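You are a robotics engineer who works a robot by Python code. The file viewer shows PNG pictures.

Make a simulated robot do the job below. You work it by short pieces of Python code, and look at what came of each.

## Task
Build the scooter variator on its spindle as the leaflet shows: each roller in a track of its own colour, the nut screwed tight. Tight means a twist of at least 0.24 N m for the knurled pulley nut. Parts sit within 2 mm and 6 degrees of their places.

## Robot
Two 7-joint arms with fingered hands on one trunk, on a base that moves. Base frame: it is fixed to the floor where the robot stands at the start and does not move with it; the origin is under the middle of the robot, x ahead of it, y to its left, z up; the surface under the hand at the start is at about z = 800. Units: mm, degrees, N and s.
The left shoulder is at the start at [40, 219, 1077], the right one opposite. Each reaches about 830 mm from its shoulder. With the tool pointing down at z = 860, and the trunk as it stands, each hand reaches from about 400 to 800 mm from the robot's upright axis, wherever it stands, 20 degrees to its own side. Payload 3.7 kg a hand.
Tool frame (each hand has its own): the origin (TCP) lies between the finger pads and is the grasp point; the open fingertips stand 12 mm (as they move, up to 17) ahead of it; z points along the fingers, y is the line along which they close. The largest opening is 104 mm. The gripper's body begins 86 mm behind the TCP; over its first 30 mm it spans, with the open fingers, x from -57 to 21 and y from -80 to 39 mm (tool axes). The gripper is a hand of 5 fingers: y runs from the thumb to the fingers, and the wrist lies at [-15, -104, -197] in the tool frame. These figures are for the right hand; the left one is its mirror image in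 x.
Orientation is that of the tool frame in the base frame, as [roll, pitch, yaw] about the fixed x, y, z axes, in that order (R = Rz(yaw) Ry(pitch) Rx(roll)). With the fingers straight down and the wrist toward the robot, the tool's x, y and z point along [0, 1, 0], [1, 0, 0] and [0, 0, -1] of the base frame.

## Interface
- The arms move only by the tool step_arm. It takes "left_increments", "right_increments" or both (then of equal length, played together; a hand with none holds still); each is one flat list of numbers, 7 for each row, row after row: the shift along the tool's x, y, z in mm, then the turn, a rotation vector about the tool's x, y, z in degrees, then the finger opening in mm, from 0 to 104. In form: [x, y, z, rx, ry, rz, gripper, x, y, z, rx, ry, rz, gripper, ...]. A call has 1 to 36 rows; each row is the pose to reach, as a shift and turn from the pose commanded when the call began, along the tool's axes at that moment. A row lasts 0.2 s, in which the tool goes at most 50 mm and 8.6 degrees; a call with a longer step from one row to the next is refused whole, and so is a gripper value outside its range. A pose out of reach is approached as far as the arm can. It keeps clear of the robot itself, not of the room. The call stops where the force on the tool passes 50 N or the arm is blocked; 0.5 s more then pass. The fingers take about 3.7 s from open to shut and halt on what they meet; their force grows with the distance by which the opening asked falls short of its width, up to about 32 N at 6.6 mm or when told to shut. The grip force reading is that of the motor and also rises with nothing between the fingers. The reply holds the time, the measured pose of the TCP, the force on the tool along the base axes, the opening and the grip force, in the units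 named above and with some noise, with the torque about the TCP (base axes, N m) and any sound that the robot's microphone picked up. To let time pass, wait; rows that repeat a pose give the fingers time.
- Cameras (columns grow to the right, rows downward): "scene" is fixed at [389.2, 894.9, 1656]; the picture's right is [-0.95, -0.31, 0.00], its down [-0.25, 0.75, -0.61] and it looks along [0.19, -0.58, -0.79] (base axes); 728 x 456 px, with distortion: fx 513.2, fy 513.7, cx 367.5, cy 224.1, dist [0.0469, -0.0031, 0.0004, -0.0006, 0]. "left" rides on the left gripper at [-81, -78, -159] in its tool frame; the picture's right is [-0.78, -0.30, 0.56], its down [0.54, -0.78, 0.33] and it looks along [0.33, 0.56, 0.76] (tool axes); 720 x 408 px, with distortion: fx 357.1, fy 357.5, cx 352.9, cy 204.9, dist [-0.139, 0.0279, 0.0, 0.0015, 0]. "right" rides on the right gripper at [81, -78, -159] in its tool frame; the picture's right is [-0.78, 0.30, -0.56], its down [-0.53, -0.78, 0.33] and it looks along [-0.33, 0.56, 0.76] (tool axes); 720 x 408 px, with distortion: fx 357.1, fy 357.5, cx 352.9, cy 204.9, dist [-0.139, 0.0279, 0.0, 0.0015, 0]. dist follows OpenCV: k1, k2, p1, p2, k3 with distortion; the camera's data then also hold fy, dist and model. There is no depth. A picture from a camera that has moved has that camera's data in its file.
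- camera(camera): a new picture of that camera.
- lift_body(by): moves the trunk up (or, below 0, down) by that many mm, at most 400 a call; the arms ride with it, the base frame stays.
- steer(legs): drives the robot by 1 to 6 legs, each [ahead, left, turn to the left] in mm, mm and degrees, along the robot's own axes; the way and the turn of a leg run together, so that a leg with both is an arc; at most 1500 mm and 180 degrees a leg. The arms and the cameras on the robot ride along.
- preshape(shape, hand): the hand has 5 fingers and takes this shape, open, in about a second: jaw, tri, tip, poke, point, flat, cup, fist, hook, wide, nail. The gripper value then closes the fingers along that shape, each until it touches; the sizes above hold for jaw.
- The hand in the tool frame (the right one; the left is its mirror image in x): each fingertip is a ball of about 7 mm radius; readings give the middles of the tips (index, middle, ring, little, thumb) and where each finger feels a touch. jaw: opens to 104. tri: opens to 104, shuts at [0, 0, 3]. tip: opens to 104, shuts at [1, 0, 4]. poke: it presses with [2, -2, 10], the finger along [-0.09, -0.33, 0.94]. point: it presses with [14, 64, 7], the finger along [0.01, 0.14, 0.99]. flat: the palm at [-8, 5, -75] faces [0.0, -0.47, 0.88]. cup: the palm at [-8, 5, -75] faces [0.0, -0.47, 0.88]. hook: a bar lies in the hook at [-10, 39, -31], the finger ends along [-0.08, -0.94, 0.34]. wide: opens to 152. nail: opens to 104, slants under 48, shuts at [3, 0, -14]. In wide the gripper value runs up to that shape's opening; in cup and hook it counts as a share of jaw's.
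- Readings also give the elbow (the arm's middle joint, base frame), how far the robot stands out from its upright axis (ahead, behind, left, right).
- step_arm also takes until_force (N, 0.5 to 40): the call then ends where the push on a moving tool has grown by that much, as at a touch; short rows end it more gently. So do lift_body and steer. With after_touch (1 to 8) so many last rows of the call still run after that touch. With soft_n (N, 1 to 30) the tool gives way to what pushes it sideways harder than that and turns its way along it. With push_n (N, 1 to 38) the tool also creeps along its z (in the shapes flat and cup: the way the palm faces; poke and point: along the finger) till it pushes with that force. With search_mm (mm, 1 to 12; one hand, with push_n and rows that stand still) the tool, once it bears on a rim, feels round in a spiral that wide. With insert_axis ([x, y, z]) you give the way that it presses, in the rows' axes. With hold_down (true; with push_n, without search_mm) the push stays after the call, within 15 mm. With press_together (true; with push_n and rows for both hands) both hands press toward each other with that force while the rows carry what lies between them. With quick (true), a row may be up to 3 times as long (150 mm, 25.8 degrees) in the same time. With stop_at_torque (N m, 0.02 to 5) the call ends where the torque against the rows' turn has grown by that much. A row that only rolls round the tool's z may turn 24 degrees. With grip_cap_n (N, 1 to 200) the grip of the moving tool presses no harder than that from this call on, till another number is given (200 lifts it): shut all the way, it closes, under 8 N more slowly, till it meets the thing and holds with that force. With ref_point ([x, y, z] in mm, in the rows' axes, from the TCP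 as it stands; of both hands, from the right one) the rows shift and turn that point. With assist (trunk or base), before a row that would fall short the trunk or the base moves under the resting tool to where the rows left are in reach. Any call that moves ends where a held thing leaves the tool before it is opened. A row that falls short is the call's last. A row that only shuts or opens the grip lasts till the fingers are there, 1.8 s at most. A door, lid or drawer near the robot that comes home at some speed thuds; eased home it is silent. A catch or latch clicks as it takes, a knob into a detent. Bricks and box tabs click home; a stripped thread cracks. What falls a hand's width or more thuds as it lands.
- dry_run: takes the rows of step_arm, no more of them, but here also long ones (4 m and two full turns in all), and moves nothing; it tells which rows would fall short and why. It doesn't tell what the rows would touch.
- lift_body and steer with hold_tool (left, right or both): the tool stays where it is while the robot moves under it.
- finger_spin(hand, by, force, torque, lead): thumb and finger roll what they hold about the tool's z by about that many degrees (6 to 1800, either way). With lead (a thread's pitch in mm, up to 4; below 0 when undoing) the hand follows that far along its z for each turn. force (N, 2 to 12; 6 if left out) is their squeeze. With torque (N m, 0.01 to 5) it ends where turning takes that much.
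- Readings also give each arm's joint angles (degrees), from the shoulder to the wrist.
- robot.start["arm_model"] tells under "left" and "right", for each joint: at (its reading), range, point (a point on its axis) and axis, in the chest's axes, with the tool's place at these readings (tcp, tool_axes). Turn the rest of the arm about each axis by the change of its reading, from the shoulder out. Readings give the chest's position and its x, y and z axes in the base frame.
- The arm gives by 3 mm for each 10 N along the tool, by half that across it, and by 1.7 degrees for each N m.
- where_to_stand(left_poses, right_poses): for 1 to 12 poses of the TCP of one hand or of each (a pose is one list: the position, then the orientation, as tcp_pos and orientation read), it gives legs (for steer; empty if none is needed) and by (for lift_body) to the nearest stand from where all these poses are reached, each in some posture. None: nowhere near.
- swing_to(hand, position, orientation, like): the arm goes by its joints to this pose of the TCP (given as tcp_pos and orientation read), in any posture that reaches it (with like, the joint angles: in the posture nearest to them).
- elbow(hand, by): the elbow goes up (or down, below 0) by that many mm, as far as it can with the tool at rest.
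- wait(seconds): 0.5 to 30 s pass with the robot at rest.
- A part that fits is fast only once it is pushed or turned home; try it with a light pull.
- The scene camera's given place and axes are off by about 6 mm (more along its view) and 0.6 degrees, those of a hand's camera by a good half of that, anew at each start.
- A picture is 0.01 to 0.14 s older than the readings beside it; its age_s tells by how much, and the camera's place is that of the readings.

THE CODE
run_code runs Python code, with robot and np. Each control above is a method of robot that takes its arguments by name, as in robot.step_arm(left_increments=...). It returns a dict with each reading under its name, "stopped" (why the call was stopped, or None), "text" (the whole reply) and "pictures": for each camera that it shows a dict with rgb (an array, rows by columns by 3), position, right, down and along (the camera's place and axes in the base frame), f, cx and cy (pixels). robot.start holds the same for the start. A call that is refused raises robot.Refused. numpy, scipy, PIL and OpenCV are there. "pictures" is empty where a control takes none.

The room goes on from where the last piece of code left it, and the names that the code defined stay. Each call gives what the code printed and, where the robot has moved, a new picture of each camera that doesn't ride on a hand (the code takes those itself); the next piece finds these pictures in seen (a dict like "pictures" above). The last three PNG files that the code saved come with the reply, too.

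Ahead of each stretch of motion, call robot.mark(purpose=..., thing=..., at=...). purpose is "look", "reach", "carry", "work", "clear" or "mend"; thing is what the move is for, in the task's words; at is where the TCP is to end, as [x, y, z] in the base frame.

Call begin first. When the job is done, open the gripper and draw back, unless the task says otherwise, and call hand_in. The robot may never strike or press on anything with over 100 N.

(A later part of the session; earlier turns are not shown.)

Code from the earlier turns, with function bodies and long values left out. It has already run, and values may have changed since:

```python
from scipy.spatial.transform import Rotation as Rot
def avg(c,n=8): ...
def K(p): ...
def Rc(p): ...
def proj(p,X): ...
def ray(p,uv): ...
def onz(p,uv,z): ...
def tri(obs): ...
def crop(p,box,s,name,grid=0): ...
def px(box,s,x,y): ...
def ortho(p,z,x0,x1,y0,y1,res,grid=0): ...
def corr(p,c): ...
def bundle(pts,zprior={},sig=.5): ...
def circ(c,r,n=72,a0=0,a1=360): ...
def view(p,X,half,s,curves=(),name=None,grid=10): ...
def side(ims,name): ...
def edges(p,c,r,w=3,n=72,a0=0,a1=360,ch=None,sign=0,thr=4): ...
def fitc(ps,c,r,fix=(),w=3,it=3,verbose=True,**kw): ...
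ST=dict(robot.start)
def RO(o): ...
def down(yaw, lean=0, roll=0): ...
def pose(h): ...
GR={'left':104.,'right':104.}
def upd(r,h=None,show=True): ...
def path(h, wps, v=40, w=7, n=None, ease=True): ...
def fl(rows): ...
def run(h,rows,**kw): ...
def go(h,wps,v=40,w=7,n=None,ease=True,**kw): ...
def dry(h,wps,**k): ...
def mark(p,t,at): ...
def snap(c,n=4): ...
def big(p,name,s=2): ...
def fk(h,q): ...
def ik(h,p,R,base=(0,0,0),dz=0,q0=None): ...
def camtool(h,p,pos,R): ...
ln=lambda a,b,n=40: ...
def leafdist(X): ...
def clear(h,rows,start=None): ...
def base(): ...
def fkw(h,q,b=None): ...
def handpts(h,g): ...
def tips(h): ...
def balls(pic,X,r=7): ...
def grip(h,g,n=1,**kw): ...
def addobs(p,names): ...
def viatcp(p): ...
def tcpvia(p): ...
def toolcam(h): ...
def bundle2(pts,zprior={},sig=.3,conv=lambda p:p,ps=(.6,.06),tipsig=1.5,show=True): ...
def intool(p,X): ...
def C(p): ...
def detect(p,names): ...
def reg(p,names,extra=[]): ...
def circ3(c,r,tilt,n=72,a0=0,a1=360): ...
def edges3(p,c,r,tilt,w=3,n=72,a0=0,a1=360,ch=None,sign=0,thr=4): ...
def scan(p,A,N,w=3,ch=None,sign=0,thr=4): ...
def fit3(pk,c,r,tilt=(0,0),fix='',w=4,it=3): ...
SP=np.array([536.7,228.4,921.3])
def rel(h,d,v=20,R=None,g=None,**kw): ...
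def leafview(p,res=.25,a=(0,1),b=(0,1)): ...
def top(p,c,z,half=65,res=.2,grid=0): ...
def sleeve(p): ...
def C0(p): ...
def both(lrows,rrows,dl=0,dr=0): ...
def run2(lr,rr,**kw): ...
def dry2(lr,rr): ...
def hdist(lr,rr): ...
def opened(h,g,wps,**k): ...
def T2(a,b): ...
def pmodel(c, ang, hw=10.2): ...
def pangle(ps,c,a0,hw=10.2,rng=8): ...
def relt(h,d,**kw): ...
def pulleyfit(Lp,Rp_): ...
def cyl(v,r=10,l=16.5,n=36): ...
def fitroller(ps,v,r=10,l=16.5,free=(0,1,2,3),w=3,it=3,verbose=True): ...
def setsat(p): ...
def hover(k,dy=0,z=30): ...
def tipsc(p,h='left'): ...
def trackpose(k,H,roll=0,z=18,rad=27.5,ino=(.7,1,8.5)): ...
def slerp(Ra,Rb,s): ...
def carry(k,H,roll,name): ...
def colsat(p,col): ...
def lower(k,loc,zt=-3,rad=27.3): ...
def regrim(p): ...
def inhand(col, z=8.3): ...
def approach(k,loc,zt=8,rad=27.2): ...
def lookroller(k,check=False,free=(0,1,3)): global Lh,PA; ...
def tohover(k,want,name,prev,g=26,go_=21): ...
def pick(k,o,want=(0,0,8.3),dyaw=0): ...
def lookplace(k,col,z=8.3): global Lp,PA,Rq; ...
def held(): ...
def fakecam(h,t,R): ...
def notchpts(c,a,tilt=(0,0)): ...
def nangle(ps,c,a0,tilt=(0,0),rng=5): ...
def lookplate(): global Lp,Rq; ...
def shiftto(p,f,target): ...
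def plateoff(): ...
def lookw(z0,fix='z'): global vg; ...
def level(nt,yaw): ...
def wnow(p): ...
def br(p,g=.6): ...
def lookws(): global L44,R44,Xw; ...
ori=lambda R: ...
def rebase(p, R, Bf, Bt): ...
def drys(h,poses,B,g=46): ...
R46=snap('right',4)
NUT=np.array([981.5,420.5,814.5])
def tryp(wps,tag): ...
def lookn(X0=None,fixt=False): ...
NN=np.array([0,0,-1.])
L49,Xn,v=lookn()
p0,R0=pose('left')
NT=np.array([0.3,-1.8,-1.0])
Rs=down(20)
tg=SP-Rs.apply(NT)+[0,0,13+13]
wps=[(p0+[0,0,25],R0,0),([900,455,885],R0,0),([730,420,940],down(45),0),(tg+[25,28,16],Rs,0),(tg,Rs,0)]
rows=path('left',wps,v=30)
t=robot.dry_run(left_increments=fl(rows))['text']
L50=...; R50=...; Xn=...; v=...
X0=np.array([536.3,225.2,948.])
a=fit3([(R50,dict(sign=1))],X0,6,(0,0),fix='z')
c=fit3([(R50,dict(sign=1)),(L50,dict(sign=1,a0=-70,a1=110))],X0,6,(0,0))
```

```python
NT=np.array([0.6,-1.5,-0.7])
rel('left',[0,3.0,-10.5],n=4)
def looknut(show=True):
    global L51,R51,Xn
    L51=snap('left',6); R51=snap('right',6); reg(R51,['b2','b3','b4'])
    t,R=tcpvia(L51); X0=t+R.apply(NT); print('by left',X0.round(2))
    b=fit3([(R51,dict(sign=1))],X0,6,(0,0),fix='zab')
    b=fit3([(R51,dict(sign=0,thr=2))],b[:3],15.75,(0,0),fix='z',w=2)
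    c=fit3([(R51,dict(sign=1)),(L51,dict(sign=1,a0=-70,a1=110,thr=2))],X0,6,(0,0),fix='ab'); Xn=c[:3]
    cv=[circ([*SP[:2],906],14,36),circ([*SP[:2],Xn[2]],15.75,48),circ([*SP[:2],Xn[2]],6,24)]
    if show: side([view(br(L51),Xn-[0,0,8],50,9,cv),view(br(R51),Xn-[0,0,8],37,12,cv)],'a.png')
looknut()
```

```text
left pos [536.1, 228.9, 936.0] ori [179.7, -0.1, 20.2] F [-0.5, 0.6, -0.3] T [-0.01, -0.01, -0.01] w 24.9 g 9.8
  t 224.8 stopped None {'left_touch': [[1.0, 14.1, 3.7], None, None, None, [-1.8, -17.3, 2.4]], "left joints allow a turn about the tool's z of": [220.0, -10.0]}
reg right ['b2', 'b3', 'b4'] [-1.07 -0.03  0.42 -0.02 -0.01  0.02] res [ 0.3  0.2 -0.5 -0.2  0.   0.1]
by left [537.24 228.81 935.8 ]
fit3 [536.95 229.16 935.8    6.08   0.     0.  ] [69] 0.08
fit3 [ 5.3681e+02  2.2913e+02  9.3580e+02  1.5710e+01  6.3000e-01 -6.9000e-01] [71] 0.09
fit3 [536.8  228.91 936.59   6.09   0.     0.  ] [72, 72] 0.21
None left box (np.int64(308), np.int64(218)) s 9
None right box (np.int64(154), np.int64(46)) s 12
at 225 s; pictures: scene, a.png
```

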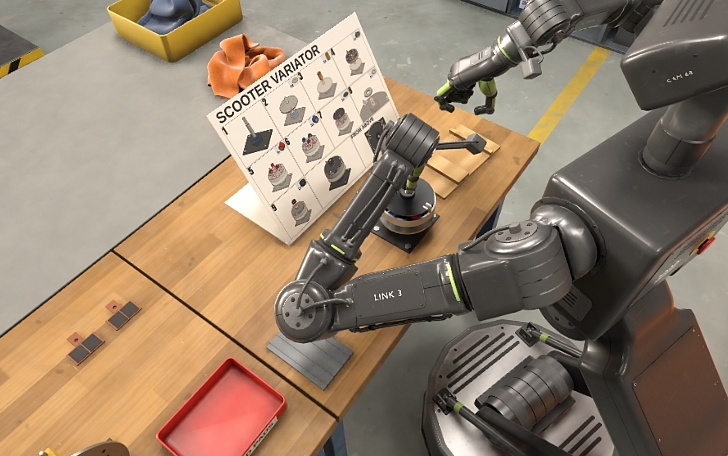

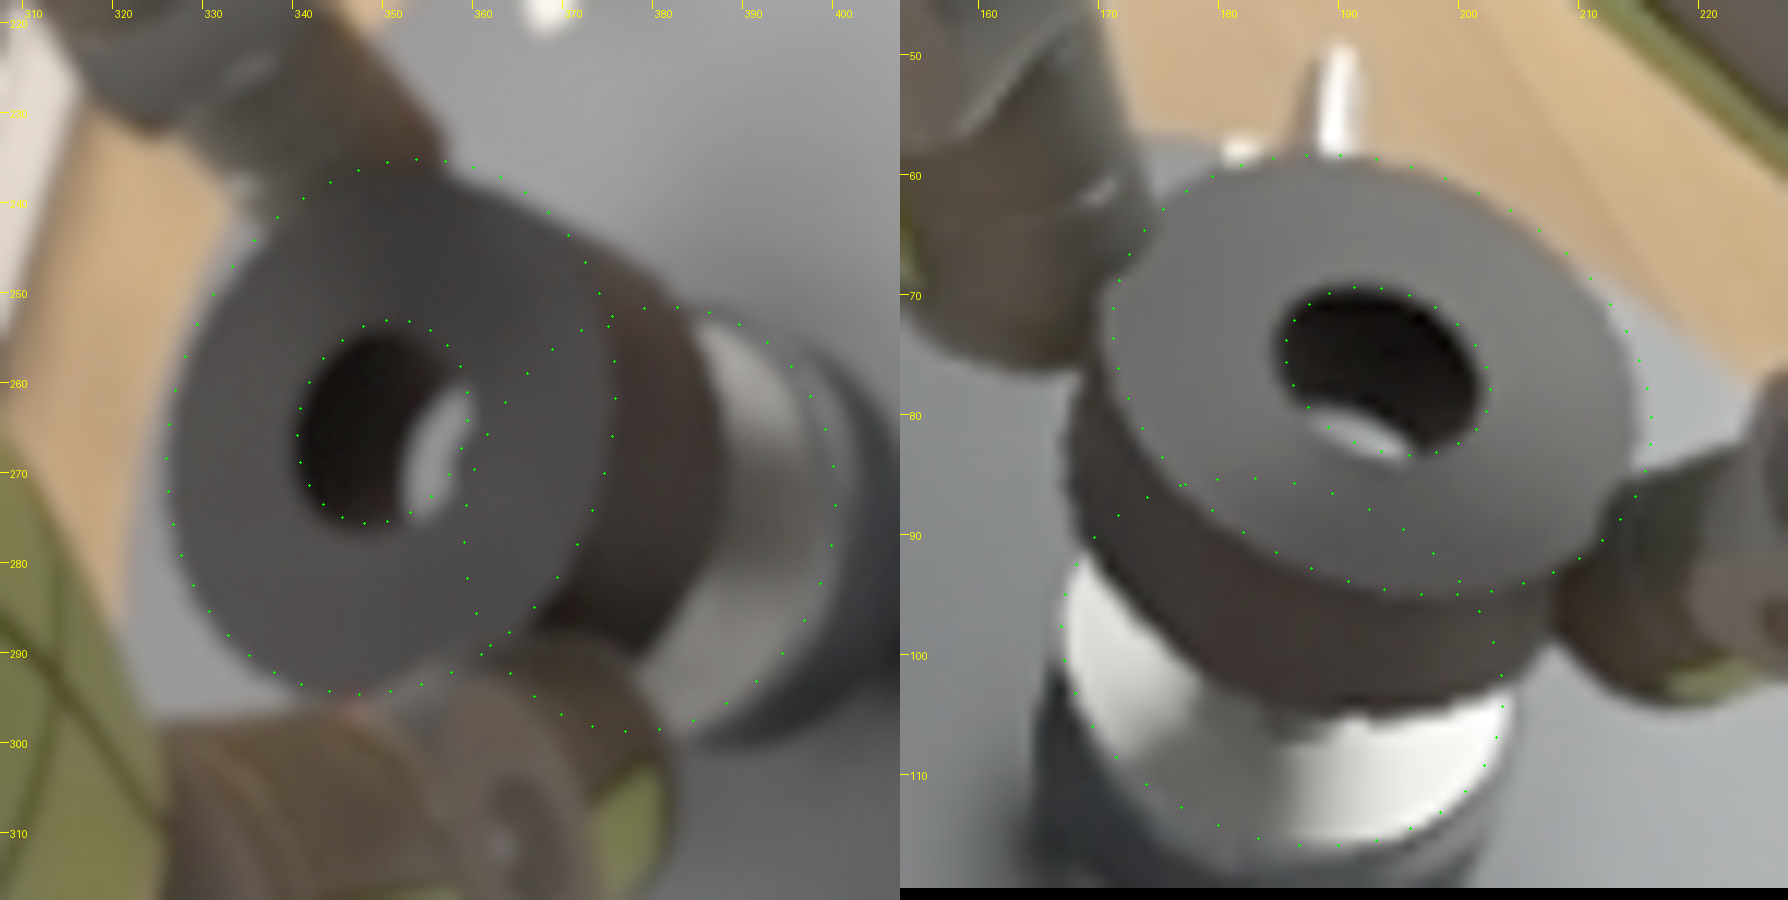

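```python
p0,R0=pose('left')
d=np.array([[-.2,-.6,-z] for z in (0.5,2,3.5,5,6.5,8,9.5,11,12.5,14,15.5)])
run('left',np.c_[R0.inv().apply(d),np.zeros((len(d),4))],until_force=3)
looknut()
```

```text
left pos [536.8, 227.1, 924.8] ori [179.6, -0.1, 20.1] F [2.7, -1.6, 0.6] T [0.0, -0.01, -0.02] w 24.9 g 10.2
  t 227.4 stopped stopped in row 10 (left hand): the force on the tool changed by as much as was asked; the commanded pose now lies on the row's line, as far along as the tool got {'left_touch': [[0.7, 14.1, 4.1], None, None, None, [0.1, -17.6, 2.4]], "left joints allow a turn about the tool's z of": [220.0, -10.0], 'stopped in row 10 (left hand)': "the force on the tool changed by as much as was asked; the commanded pose now lies on the row's line, as far along as the tool got"}
reg right ['b2', 'b3', 'b4'] [-0.86  0.02  0.29 -0.03 -0.01  0.03] res [ 0.3  0.  -0.4 -0.2 -0.   0.2]
by left [536.47 227.76 924.92]
fit3 [538.   228.59 924.92   6.02   0.     0.  ] [58] 0.08
fit3 [ 5.3789e+02  2.2860e+02  9.2492e+02  1.5840e+01  6.2000e-01 -5.2000e-01] [70] 0.09
fit3 [537.28 228.23 925.79   6.01   0.     0.  ] [57, 72] 0.06
None left box (np.int64(306), np.int64(219)) s 9
None right box (np.int64(152), np.int64(54)) s 12
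at 227 s; pictures: scene, a.png
```

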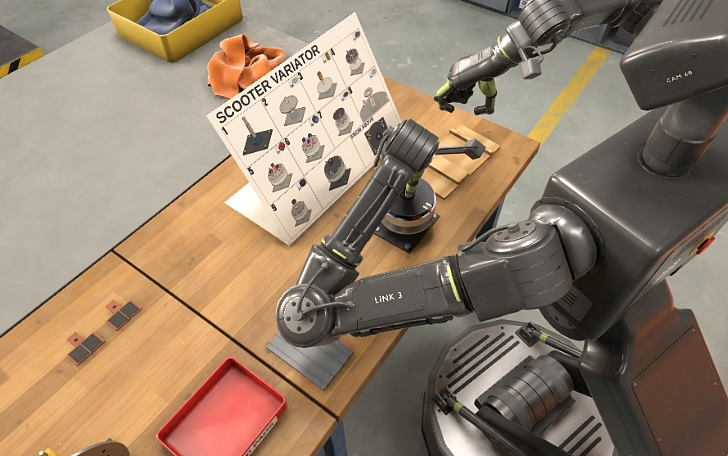

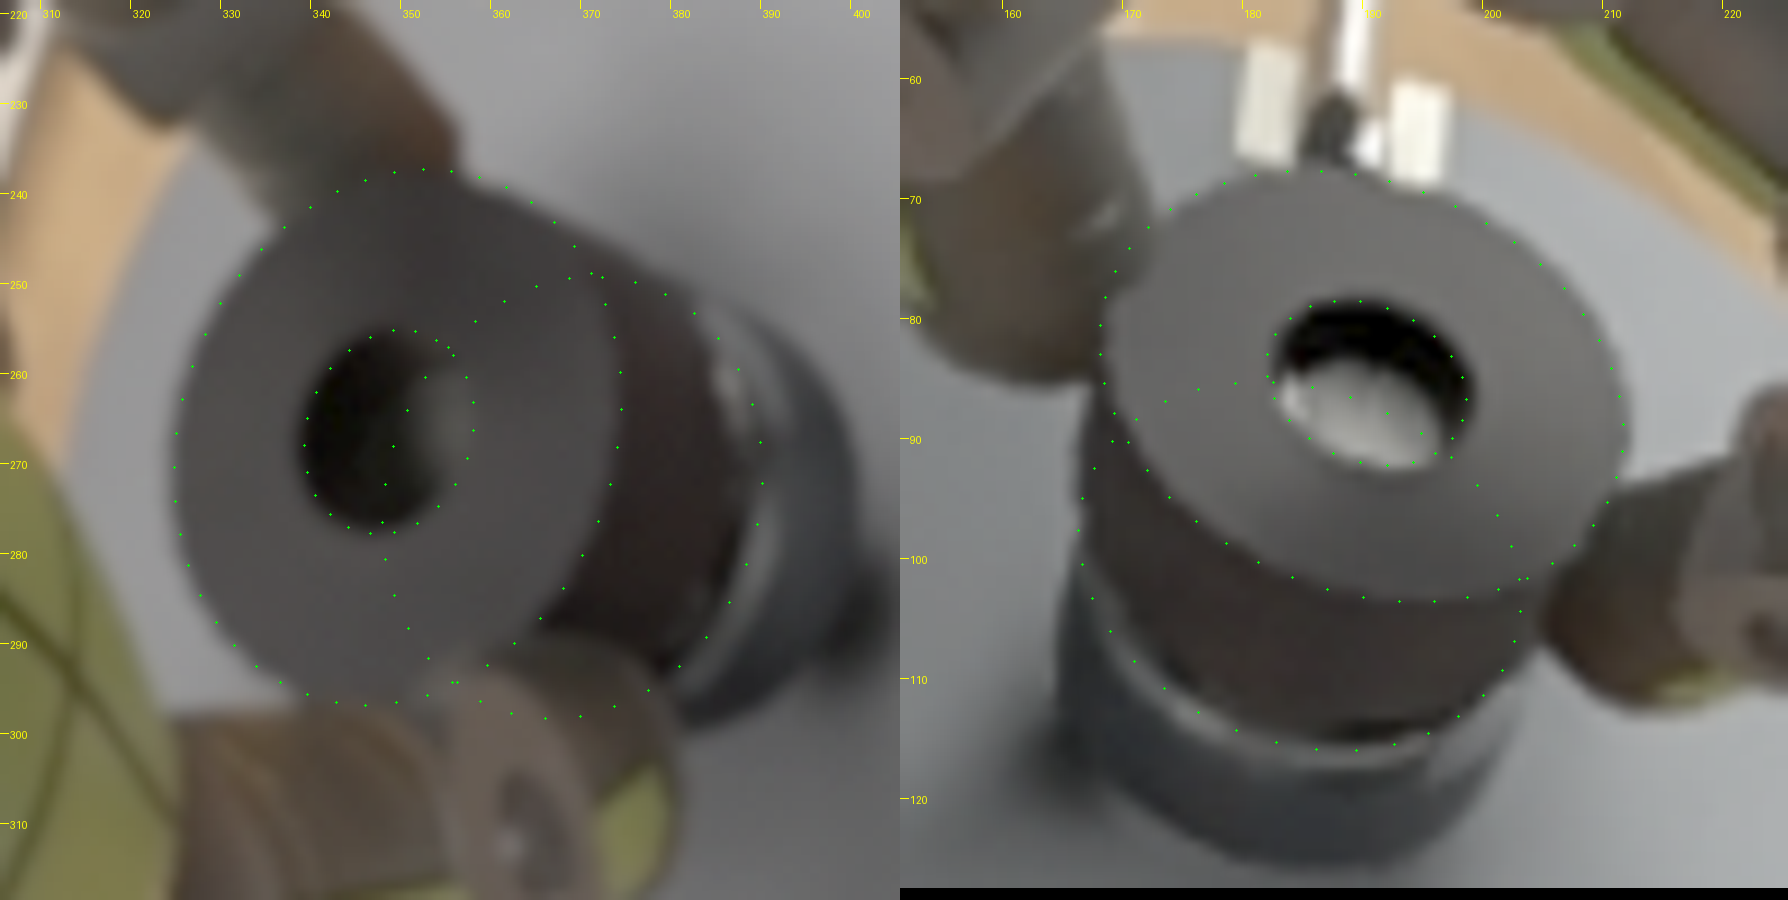

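```python
PH=np.array([536.7,228.4,903.0]); print(nangle([R46,R51],PH,-81))
p0,R0=pose('left'); sh=R0.inv().apply([.5,-.3,0])
rows=[[*sh,0,0,a,0] for a in (6,18,33,48,63,76,84)]
t=robot.dry_run(left_increments=fl([[0,0,0,0,0,r[5],0] for r in rows]))['text']; print(t[:200],clear('left',np.array(rows)).min())
mark('work','nut',p0-[0,0,7])
try:
    r=run('left',rows,push_n=3,ref_point=[0.6,-1.5,0],stop_at_torque=0.15); print(r['text'])
    looknut(); print(nangle([R51],PH,-81))
except robot.Refused as e: print(e)
```

```text
[-80.7, -80.6]
every row is in reach
left fingertips at the last pose, as now bent (base frame): [[519.0, 220.0, 920.0], [542.0, 221.0, 983.0], [551.0, 208.0, 990.0], [558.0, 198.0, 995.0], [556.0, 237.0, 921.0]] 155.0
left pos [535.4, 230.0, 924.9] ori [179.9, -0.3, -63.9] F [2.6, -1.4, 1.5] T [0.01, -0.02, 0.01] w 24.9 g 10.1
  t 229.3 stopped None {'left_touch': [[0.6, 13.1, 4.0], None, None, None, [-1.6, -18.6, 3.2]], "left joints allow a turn about the tool's z of": [140.0, -90.0]}
clock: 229.3
left_tcp_pos: [535.4, 230.0, 924.9]
left_orientation: [179.9, -0.3, -63.9]
left_ft_force: [2.6, -1.4, 1.5]
left_ft_torque: [0.01, -0.02, 0.01]
left_width: 24.9
left_grasp_force: 10.1
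left_shape: tip
left_fingertips: [[0.5, 17.3, 4.3], [8.6, -2.3, -59.0], [24.2, -4.2, -65.9], [36.8, -6.5, -71.3], [0.3, -23.0, 2.7]]
left_touch: [[0.6, 13.1, 4.0], -, -, -, [-1.6, -18.6, 3.2]]
left_joint angles: [56.2, 41.6, -35.5, 111.7, 109.4, -105.4, -50.7]
left_elbow: [604.1, 503.8, 958.5]
right_tcp_pos: [470.7, 73.4, 988.8]
right_orientation: [-179.7, -0.1, 100.2]
right_ft_force: [0.0, -0.2, -0.2]
right_ft_torque: [0.04, 0.0, 0.03]
right_width: 36.4
right_grasp_force: 0.1
right_shape: nail
right_fingertips: [[0.8, 26.4, -13.7], [-8.3, -3.4, -47.7], [-25.0, -7.5, -54.8], [-37.1, -7.2, -62.3], [1.2, -25.5, -14.9]]
right_joint angles: [98.2, 33.2, -75.9, 122.5, -100.7, 76.1, -132.7]
right_elbow: [199.3, -187.7, 1122.7]
left joints allow a turn about the tool's z of: [140.0, -90.0]
trunk travel left (down, up): [-316.0, 155.0]
robot x, y, heading: [159.2, 299.1, -34.8]
stands out: [472.0, 391.0, 500.0, 444.0]
chest position: [159.1, 301.6, 1078.1]
chest axes: [[0.8217, -0.5699, -0.002], [0.5699, 0.8217, -0.0006], [0.002, -0.0006, 1.0]]
reg right ['b2', 'b3', 'b4'] [-1.01 -0.02  0.26 -0.03 -0.01  0.02] res [ 0.3  0.1 -0.4 -0.2  0.1  0.1]
by left [536.81 229.89 924.1 ]
fit3 [537.03 230.4  924.1    7.42   0.     0.  ] [15] 0.08
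fit3 [536.5  230.04 924.1   17.55   1.34   7.49] [35] 0.29
fit3 [536.53 230.17 924.51   7.28   0.     0.  ] [17, 40] 0.17
None left box (np.int64(308), np.int64(218)) s 9
None right box (np.int64(150), np.int64(54)) s 12
[-80.2]
at 229 s; pictures: scene, a.png
```

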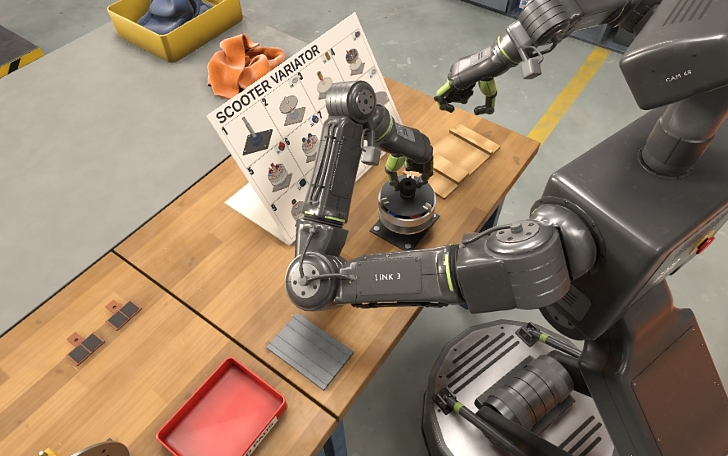

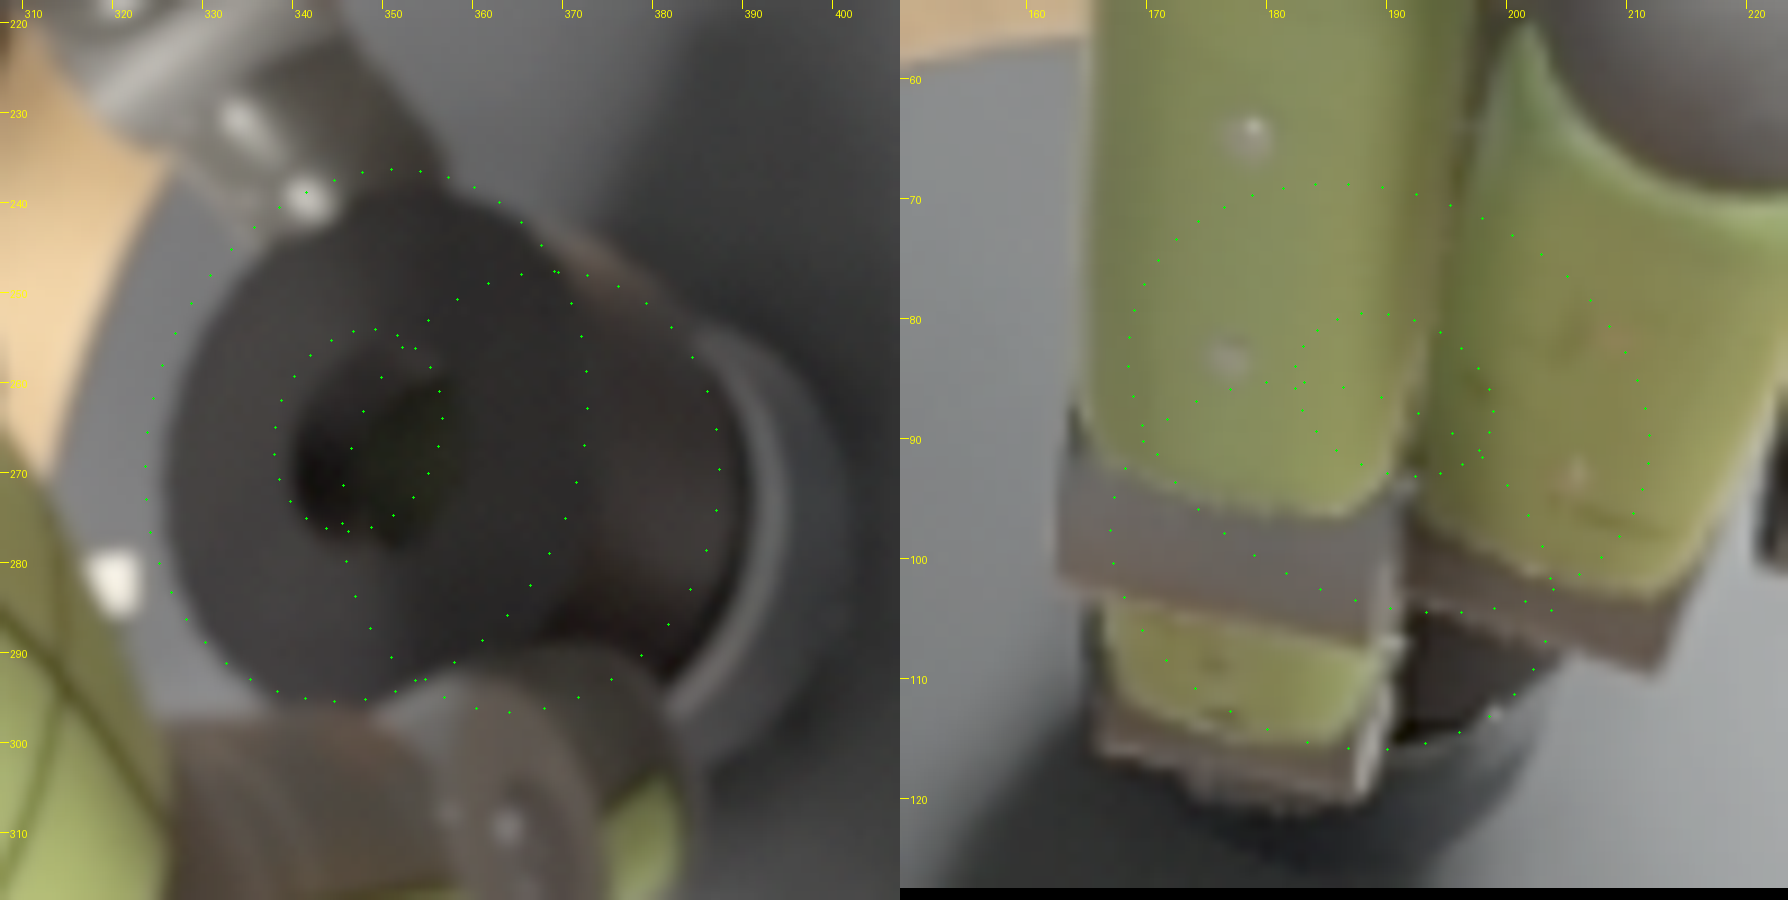

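```python
def nutz(z0):
    global S52,L52,R52
    S52=snap('scene',12); L52=snap('left',8); R52=snap('right',6)
    try: reg(L52,['b1','b2','b3','b4']); reg(R52,['b2','b3','b4'])
    except Exception as e: print(e)
    a=fit3([(br(S52),dict(sign=0,thr=2,a0=20,a1=190))],[*SP[:2],z0],15.85,(0,0),fix='xyrab',w=2)
    b=fit3([(br(L52),dict(sign=0,thr=2))],[*SP[:2],z0],15.85,(0,0),fix='xyrab',w=3)
    cv=[circ(a[:3],15.85,36),circ([*SP[:2],903],14,24)]
    return [view(br(L52),SP-[0,0,6],50,7,cv),view(br(S52),SP-[0,0,6],20,17,cv),view(br(R52),SP-[0,0,6],38,8,cv)]
i0=nutz(925.5); Sa=S52
r=upd(robot.finger_spin(hand='left',by=360,lead=1.75,torque=0.3),'left'); print(r['text'][:400]); GR['left']=ST['left_width']
i1=nutz(924); side(i0,'a.png'); side(i1,'b.png')
```

```text
reg left ['b1', 'b2'] [-2.01 -1.09  0.45  0.02 -0.06 -0.03] res [ 0.2  0.1 -0.3 -0.2]
reg right ['b2', 'b3', 'b4'] [-1.02 -0.02  0.27 -0.03 -0.01  0.02] res [ 0.3  0.1 -0.4 -0.2  0.1  0.1]
fit3 [536.7  228.4  925.72  15.85   0.     0.  ] [63] 0.45
fit3 [536.7  228.4  925.98  15.85   0.     0.  ] [61] 0.2
None left box (np.int64(311), np.int64(221)) s 7
None scene box (np.int64(388), np.int64(167)) s 17
None right box (np.int64(150), np.int64(56)) s 8
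left pos [535.8, 229.7, 921.8] ori [-180.0, 0.0, -63.8] F [0.6, -0.6, 0.1] T [-0.03, 0.0, 0.0] w 35.9 g 0.1
  t 251.7 stopped None {'fingers rolled': 357.0, 'strokes': 11}
clock: 251.7
left_tcp_pos: [535.8, 229.7, 921.8]
left_orientation: [-180.0, 0.0, -63.8]
left_ft_force: [0.6, -0.6, 0.1]
left_ft_torque: [-0.03, 0.0, 0.0]
left_width: 35.9
left_grasp_force: 0.1
left_shape: tip
left_fingertips: [[-2.1, 22.3, 4.1], [7.8, -2.4, -50.7], [24.9, -5.2, -60.1], [35.7, -6.4, -65.2], [1.3, -26.9, 3.4]]
left_joint angles: [56.0, 41.5, -35.6, 111.8, 109.0, -105.3, -50.5]
left_
reg left ['b1', 'b2', 'b4'] [-1.26 -1.02 -0.31 -0.03 -0.07 -0.11] res [ 0.2 -0.2 -0.1 -0.5 -0.2  1.8]
reg right ['b2', 'b3', 'b4'] [-0.86  0.03 -0.01 -0.02 -0.02  0.02] res [ 0.2  0.1 -0.3 -0.1  0.1  0.1]
fit3 [536.7  228.4  923.22  15.85   0.     0.  ] [66] 0.34
fit3 [536.7  228.4  923.92  15.85   0.     0.  ] [58] 0.32
None left box (np.int64(309), np.int64(221)) s 7
None scene box (np.int64(388), np.int64(167)) s 17
None right box (np.int64(150), np.int64(55)) s 8
at 252 s; pictures: scene, a.png, b.png
```

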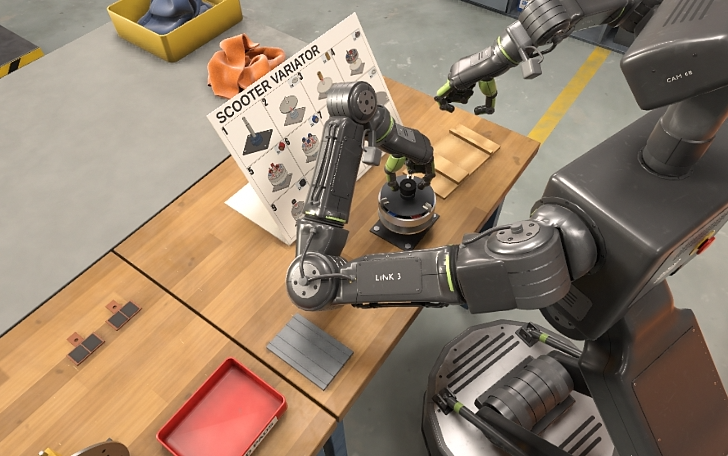

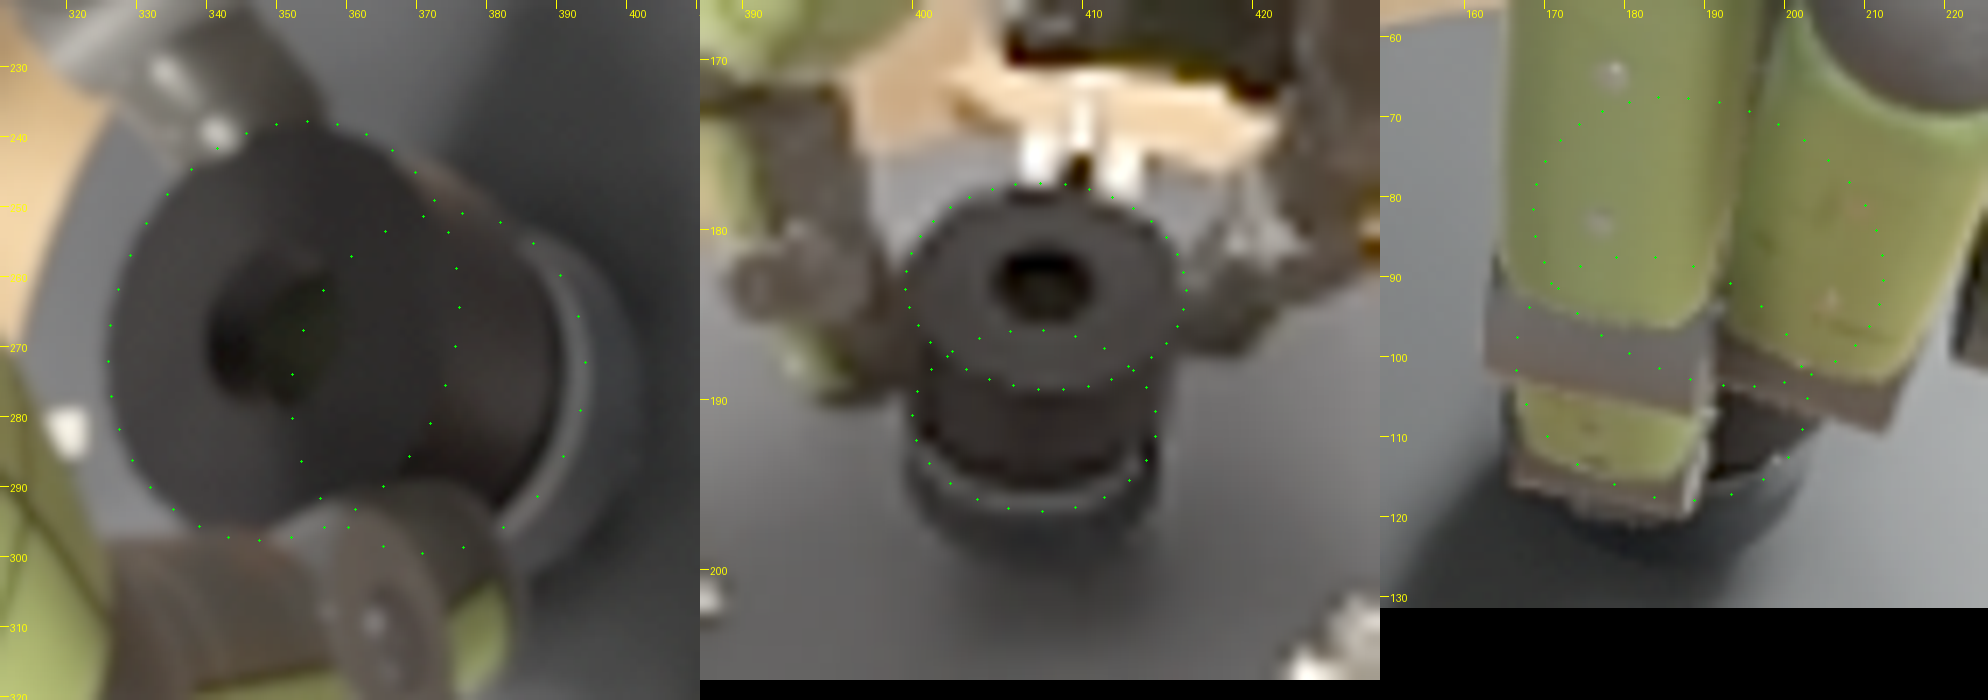

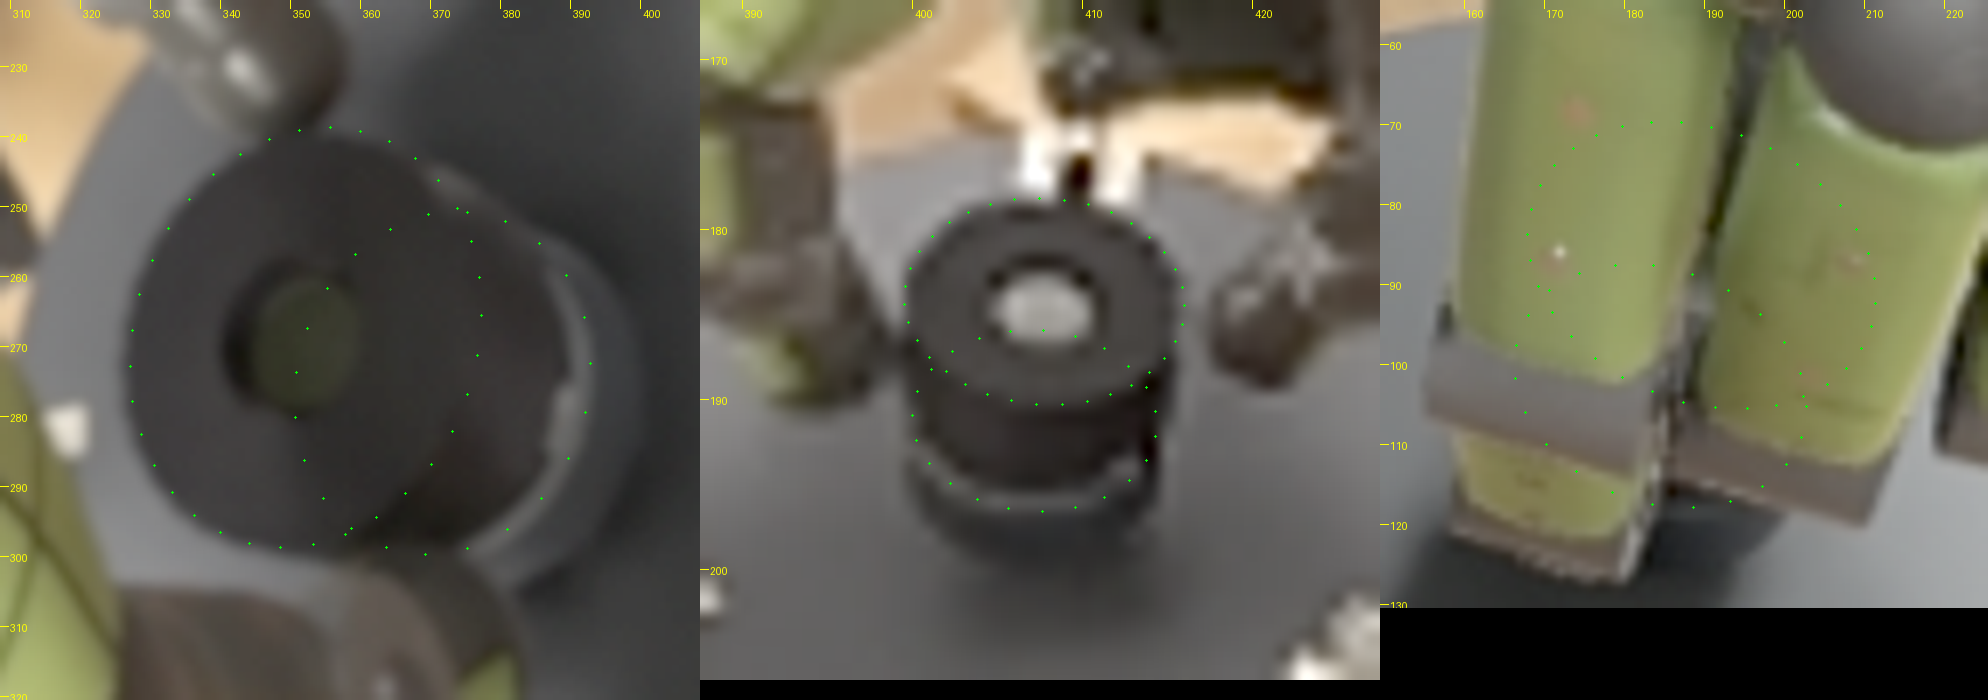

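```python
r=upd(robot.finger_spin(hand='left',by=850,lead=2.4,torque=0.3),'left'); print(r['text'][-500:]); GR['left']=ST['left_width']
i1=nutz(920); side(i1,'a.png'); print(nangle([R52,S52,Sa],PH,-81,rng=15))
```

```text
left pos [535.0, 229.5, 918.4] ori [-180.0, 0.0, -63.8] F [-0.6, -1.0, -0.5] T [0.02, -0.02, 0.01] w 38.5 g 0.1
  t 305.3 stopped None {'left_mean force': [0.88, 0.33, -0.04], 'right_mean force': [0.04, -0.09, 0.01], 'fingers rolled': 850.0, 'strokes': 26}
26.4, -13.7], [-8.3, -3.4, -47.7], [-25.0, -7.5, -54.8], [-37.1, -7.2, -62.3], [1.2, -25.5, -14.9]]
right_joint angles: [98.1, 33.2, -75.9, 122.5, -100.7, 76.1, -132.8]
right_elbow: [199.3, -187.7, 1122.7]
trunk travel left (down, up): [-316.0, 155.0]
robot x, y, heading: [159.2, 299.1, -34.8]
stands out: [472.0, 391.0, 501.0, 444.0]
chest position: [158.7, 301.7, 1078.1]
chest axes: [[0.8217, -0.5699, -0.0017], [0.5699, 0.8217, -0.0005], [0.0017, -0.0005, 1.0]]
fingers rolled: 850.0
strokes: 26
reg left ['b1', 'b2'] [-0.68 -1.81 -0.35  0.03 -0.02 -0.03] res [ 0.1  0.2 -0.1 -0.3]
reg right ['b2', 'b3', 'b4'] [-0.96 -0.01  0.3  -0.03 -0.01  0.03] res [ 0.3  0.  -0.4 -0.1 -0.   0.1]
fit3 [536.7  228.4  919.12  15.85   0.     0.  ] [61] 0.25
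fit3 [536.7  228.4  918.99  15.85   0.     0.  ] [62] 0.22
None left box (np.int64(304), np.int64(219)) s 7
None scene box (np.int64(388), np.int64(167)) s 17
None right box (np.int64(150), np.int64(55)) s 8
[-81.3, -82.25, -81.25]
at 305 s; pictures: scene, a.png
```

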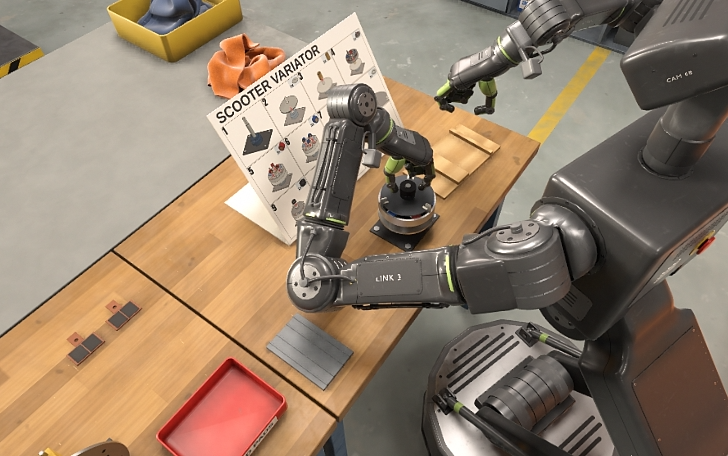

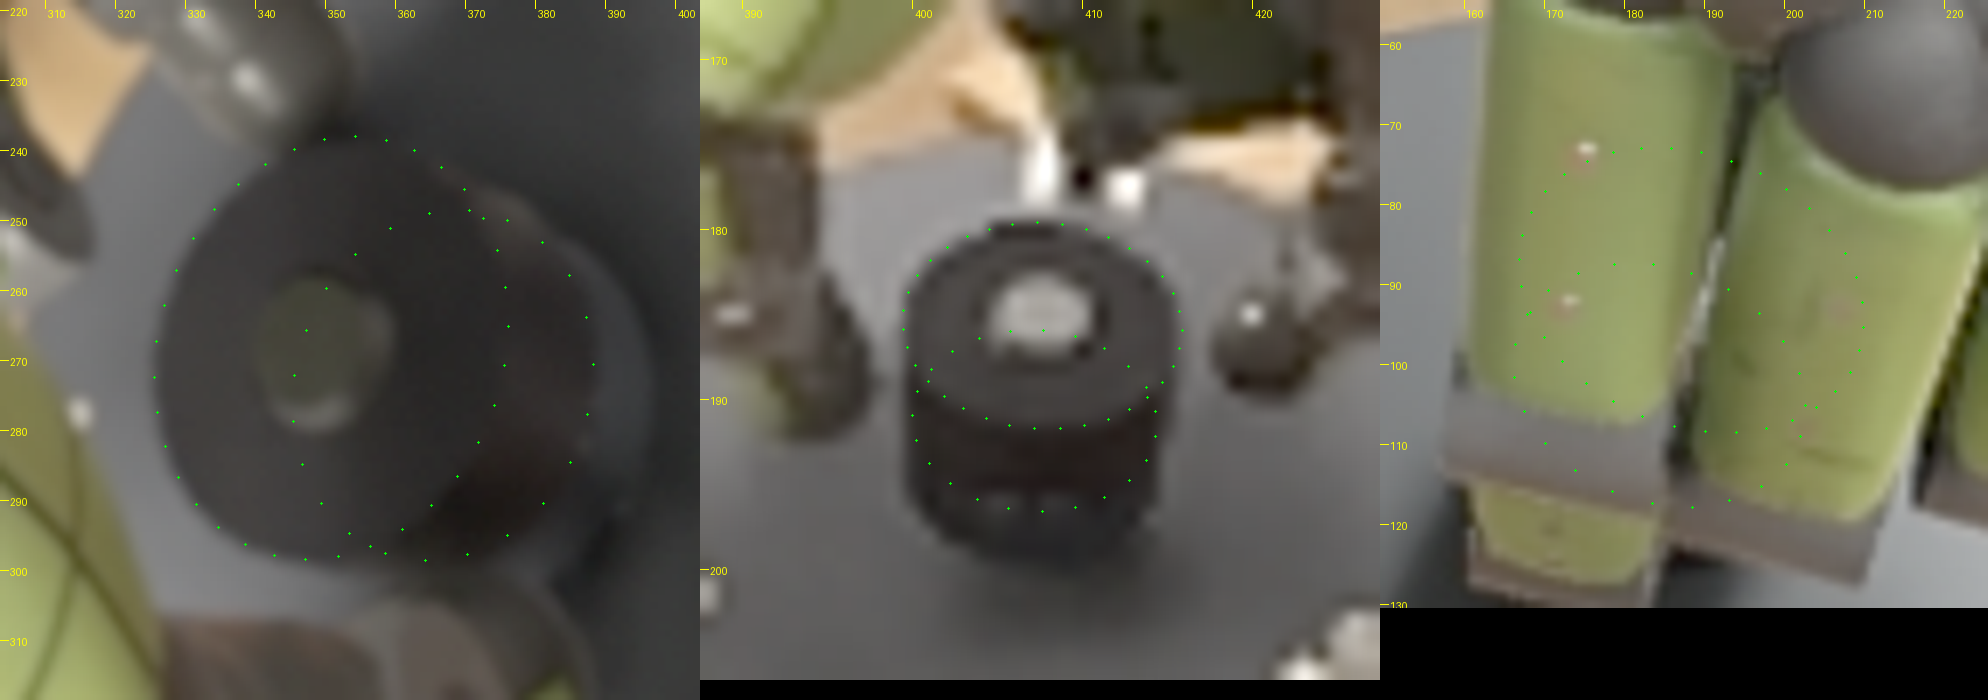

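```python
a=fit3([(br(L52),dict(sign=0,thr=2))],[*SP[:2],919.1],15.85,(0,0),fix='zrab',w=2); print(intool(L52,a[:3]),ST['left_fingertips'])
grip('left',0,n=2,grip_cap_n=24); print(ST['left_fingertips'])
print(robot.dry_run(left_increments=fl([[0,0,0,0,0,a,0] for a in range(10,131,10)]))['text'])
print(clear('left',np.array([[0,0,0,0,0,a,0] for a in range(10,131,10)])))
lr=np.array([[0,0,0,0,0,a,30] for a in range(10,131,10)],float); print(hdist(lr,np.array([[0,0,0,0,0,0,36.]]*len(lr))))
```

```text
fit3 [537.04 228.4  919.1   15.85   0.     0.  ] [61] 0.1
[-0.01707031 -1.93969981 -3.25389637] [[-1.0, 23.7, 4.8], [8.0, -2.2, -46.0], [24.4, -6.8, -55.3], [38.0, -7.0, -62.0], [-0.5, -27.9, 2.6]]
left pos [535.1, 229.9, 918.1] ori [-179.9, 0.0, -63.8] F [-1.0, 3.1, -0.4] T [0.01, -0.02, -0.05] w 25.2 g 21.9
  t 307.0 stopped None {'left_mean force': [0.08, 0.32, 0.16], 'left_touch': [[-0.2, 13.1, 3.7], None, None, None, [-0.6, -17.6, 3.3]], 'right_mean force': [0.08, 0.05, 0.12], "left joints allow a turn about the tool's z of": [140.0, -90.0]}
[[-0.1, 17.2, 4.0], [8.6, -2.7, -54.4], [24.6, -6.8, -61.8], [36.4, -7.0, -66.5], [0.0, -22.9, 3.9]]
every row is in reach
left fingertips at the last pose, as now bent (base frame): [[539.0, 246.0, 912.0], [525.0, 228.0, 971.0], [509.0, 228.0, 978.0], [498.0, 231.0, 983.0], [529.0, 207.0, 913.0]]
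[154. 148. 145. 145. 147. 152. 156. 151. 150. 151. 156. 164. 174.]
[ 61.  63.  67.  72.  69.  60.  51.  33.  17.   2. -10. -17. -15.]
at 307 s; pictures: scene
```

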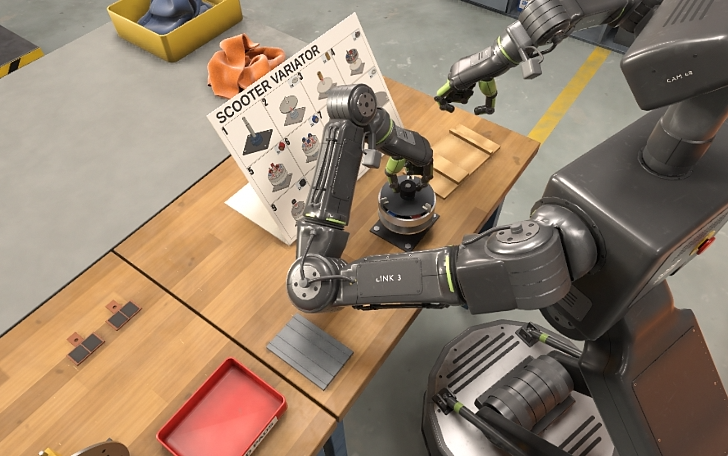

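```python
rows=[[0,0,2.0*a/360,0,0,a,0] for a in np.linspace(3.75,75,20)]
r=run('left',rows,ref_point=[0.2,-2,0],stop_at_torque=0.30); print(ST['left_fingertips'])
i1=nutz(919); side(i1,'a.png'); print(nangle([R52,S52,L52],PH,-81,rng=25))
```

```text
left pos [536.8, 231.2, 917.7] ori [180.0, 0.2, -100.8] F [0.3, 2.0, 0.0] T [0.05, 0.0, 0.29] w 22.7 g 24.0
  t 311.4 stopped stopped in row 11 (left hand): the torque grew by the amount asked; the commanded pose is now the measured one {'left_touch': [[-1.3, 13.1, 4.3], None, None, None, [-0.4, -18.0, 3.3]], "left joints allow a turn about the tool's z of": [100.0, -120.0], 'stopped in row 11 (left hand)': 'the torque grew by the amount asked; the commanded pose is now the measured one'}
[[-0.8, 17.2, 3.8], [9.4, -2.3, -58.9], [25.1, -4.9, -65.1], [37.0, -4.9, -70.0], [-0.2, -21.8, 2.8]]
operands could not be broadcast together with shapes (1,0) (3,) 
fit3 [536.7  228.4  919.06  15.85   0.     0.  ] [63] 0.27
fit3 [536.7  228.4  916.53  15.85   0.     0.  ] [56] 0.57
None left box (np.int64(300), np.int64(215)) s 7
None scene box (np.int64(388), np.int64(167)) s 17
None right box (np.int64(149), np.int64(56)) s 8
[-81.75, -82.75, -83.75]
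at 311 s; pictures: scene, a.png
```

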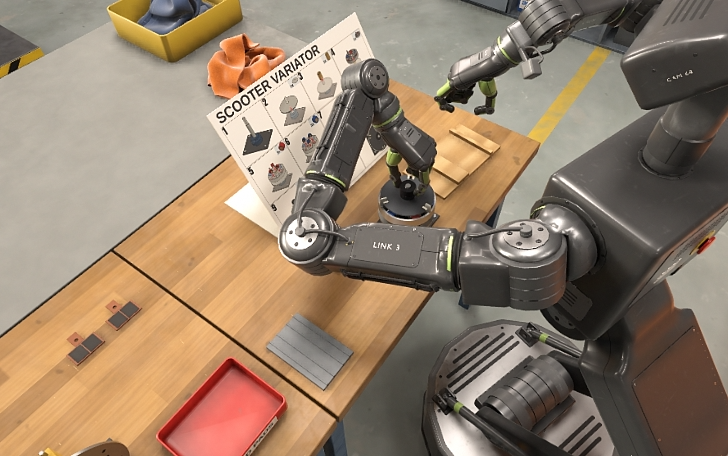

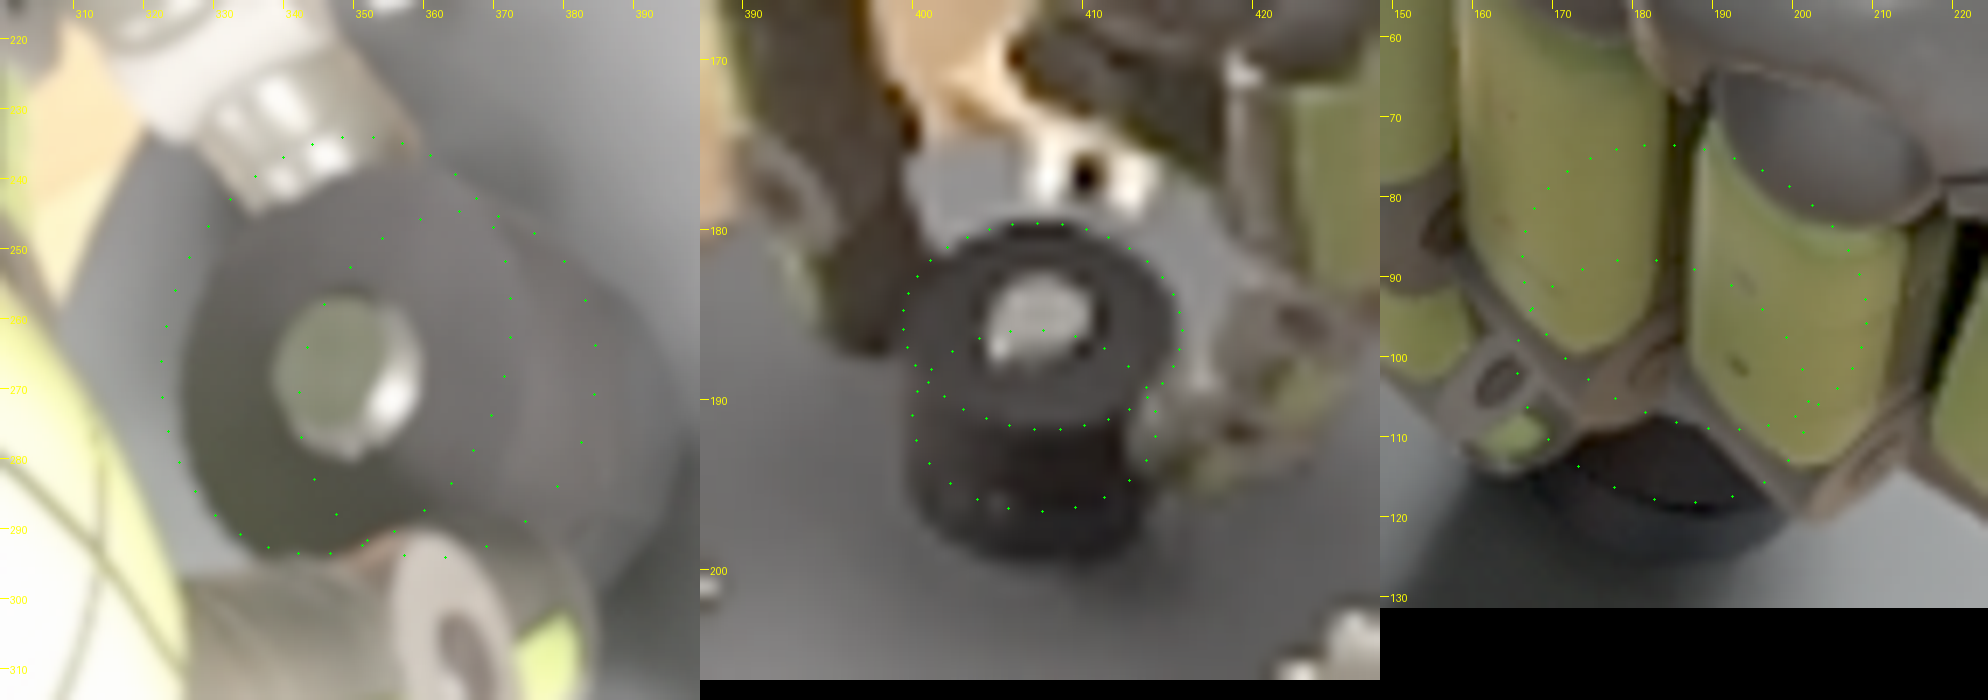

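```python
r=run('left',[[0,0,0,0,0,a,0] for a in (2,4,6)],ref_point=[0.2,-2,0],stop_at_torque=0.15); print(ST['left_fingertips'])
print([l for l in r['text'].split('\n') if 'sound' in l or 'hear' in l])
p0,R0=pose('left'); g0=GR['left']; GR['left']=46
for e,y in (([600,370,1010],-45),([590,380,1000],-60)):
    rows=path('left',[(p0+[0,0,40],R0,46),(e,down(y),46)],v=32); print(len(rows),clear('left',rows).min(),hdist(rows,np.array([[0,0,0,0,0,0,36.]]*len(rows))).min(),robot.dry_run(left_increments=fl(rows))['text'].split('\n')[0])
GR['left']=g0
```

```text
left pos [536.9, 231.4, 917.7] ori [179.9, 0.5, -106.3] F [0.9, 1.1, 0.5] T [0.02, 0.08, 0.38] w 22.9 g 24.2
  t 312.2 stopped None {'left_touch': [[-1.2, 12.7, 4.4], None, None, None, [1.2, -18.0, 3.1]], "left joints allow a turn about the tool's z of": [90.0, -130.0]}
[[-0.8, 17.2, 3.8], [9.4, -2.3, -58.9], [25.1, -4.9, -65.1], [37.0, -4.9, -70.0], [0.4, -23.1, 2.9]]
[]
12 151.0 67.0 every row is in reach
10 150.0 68.0 every row is in reach
at 312 s; pictures: scene
```

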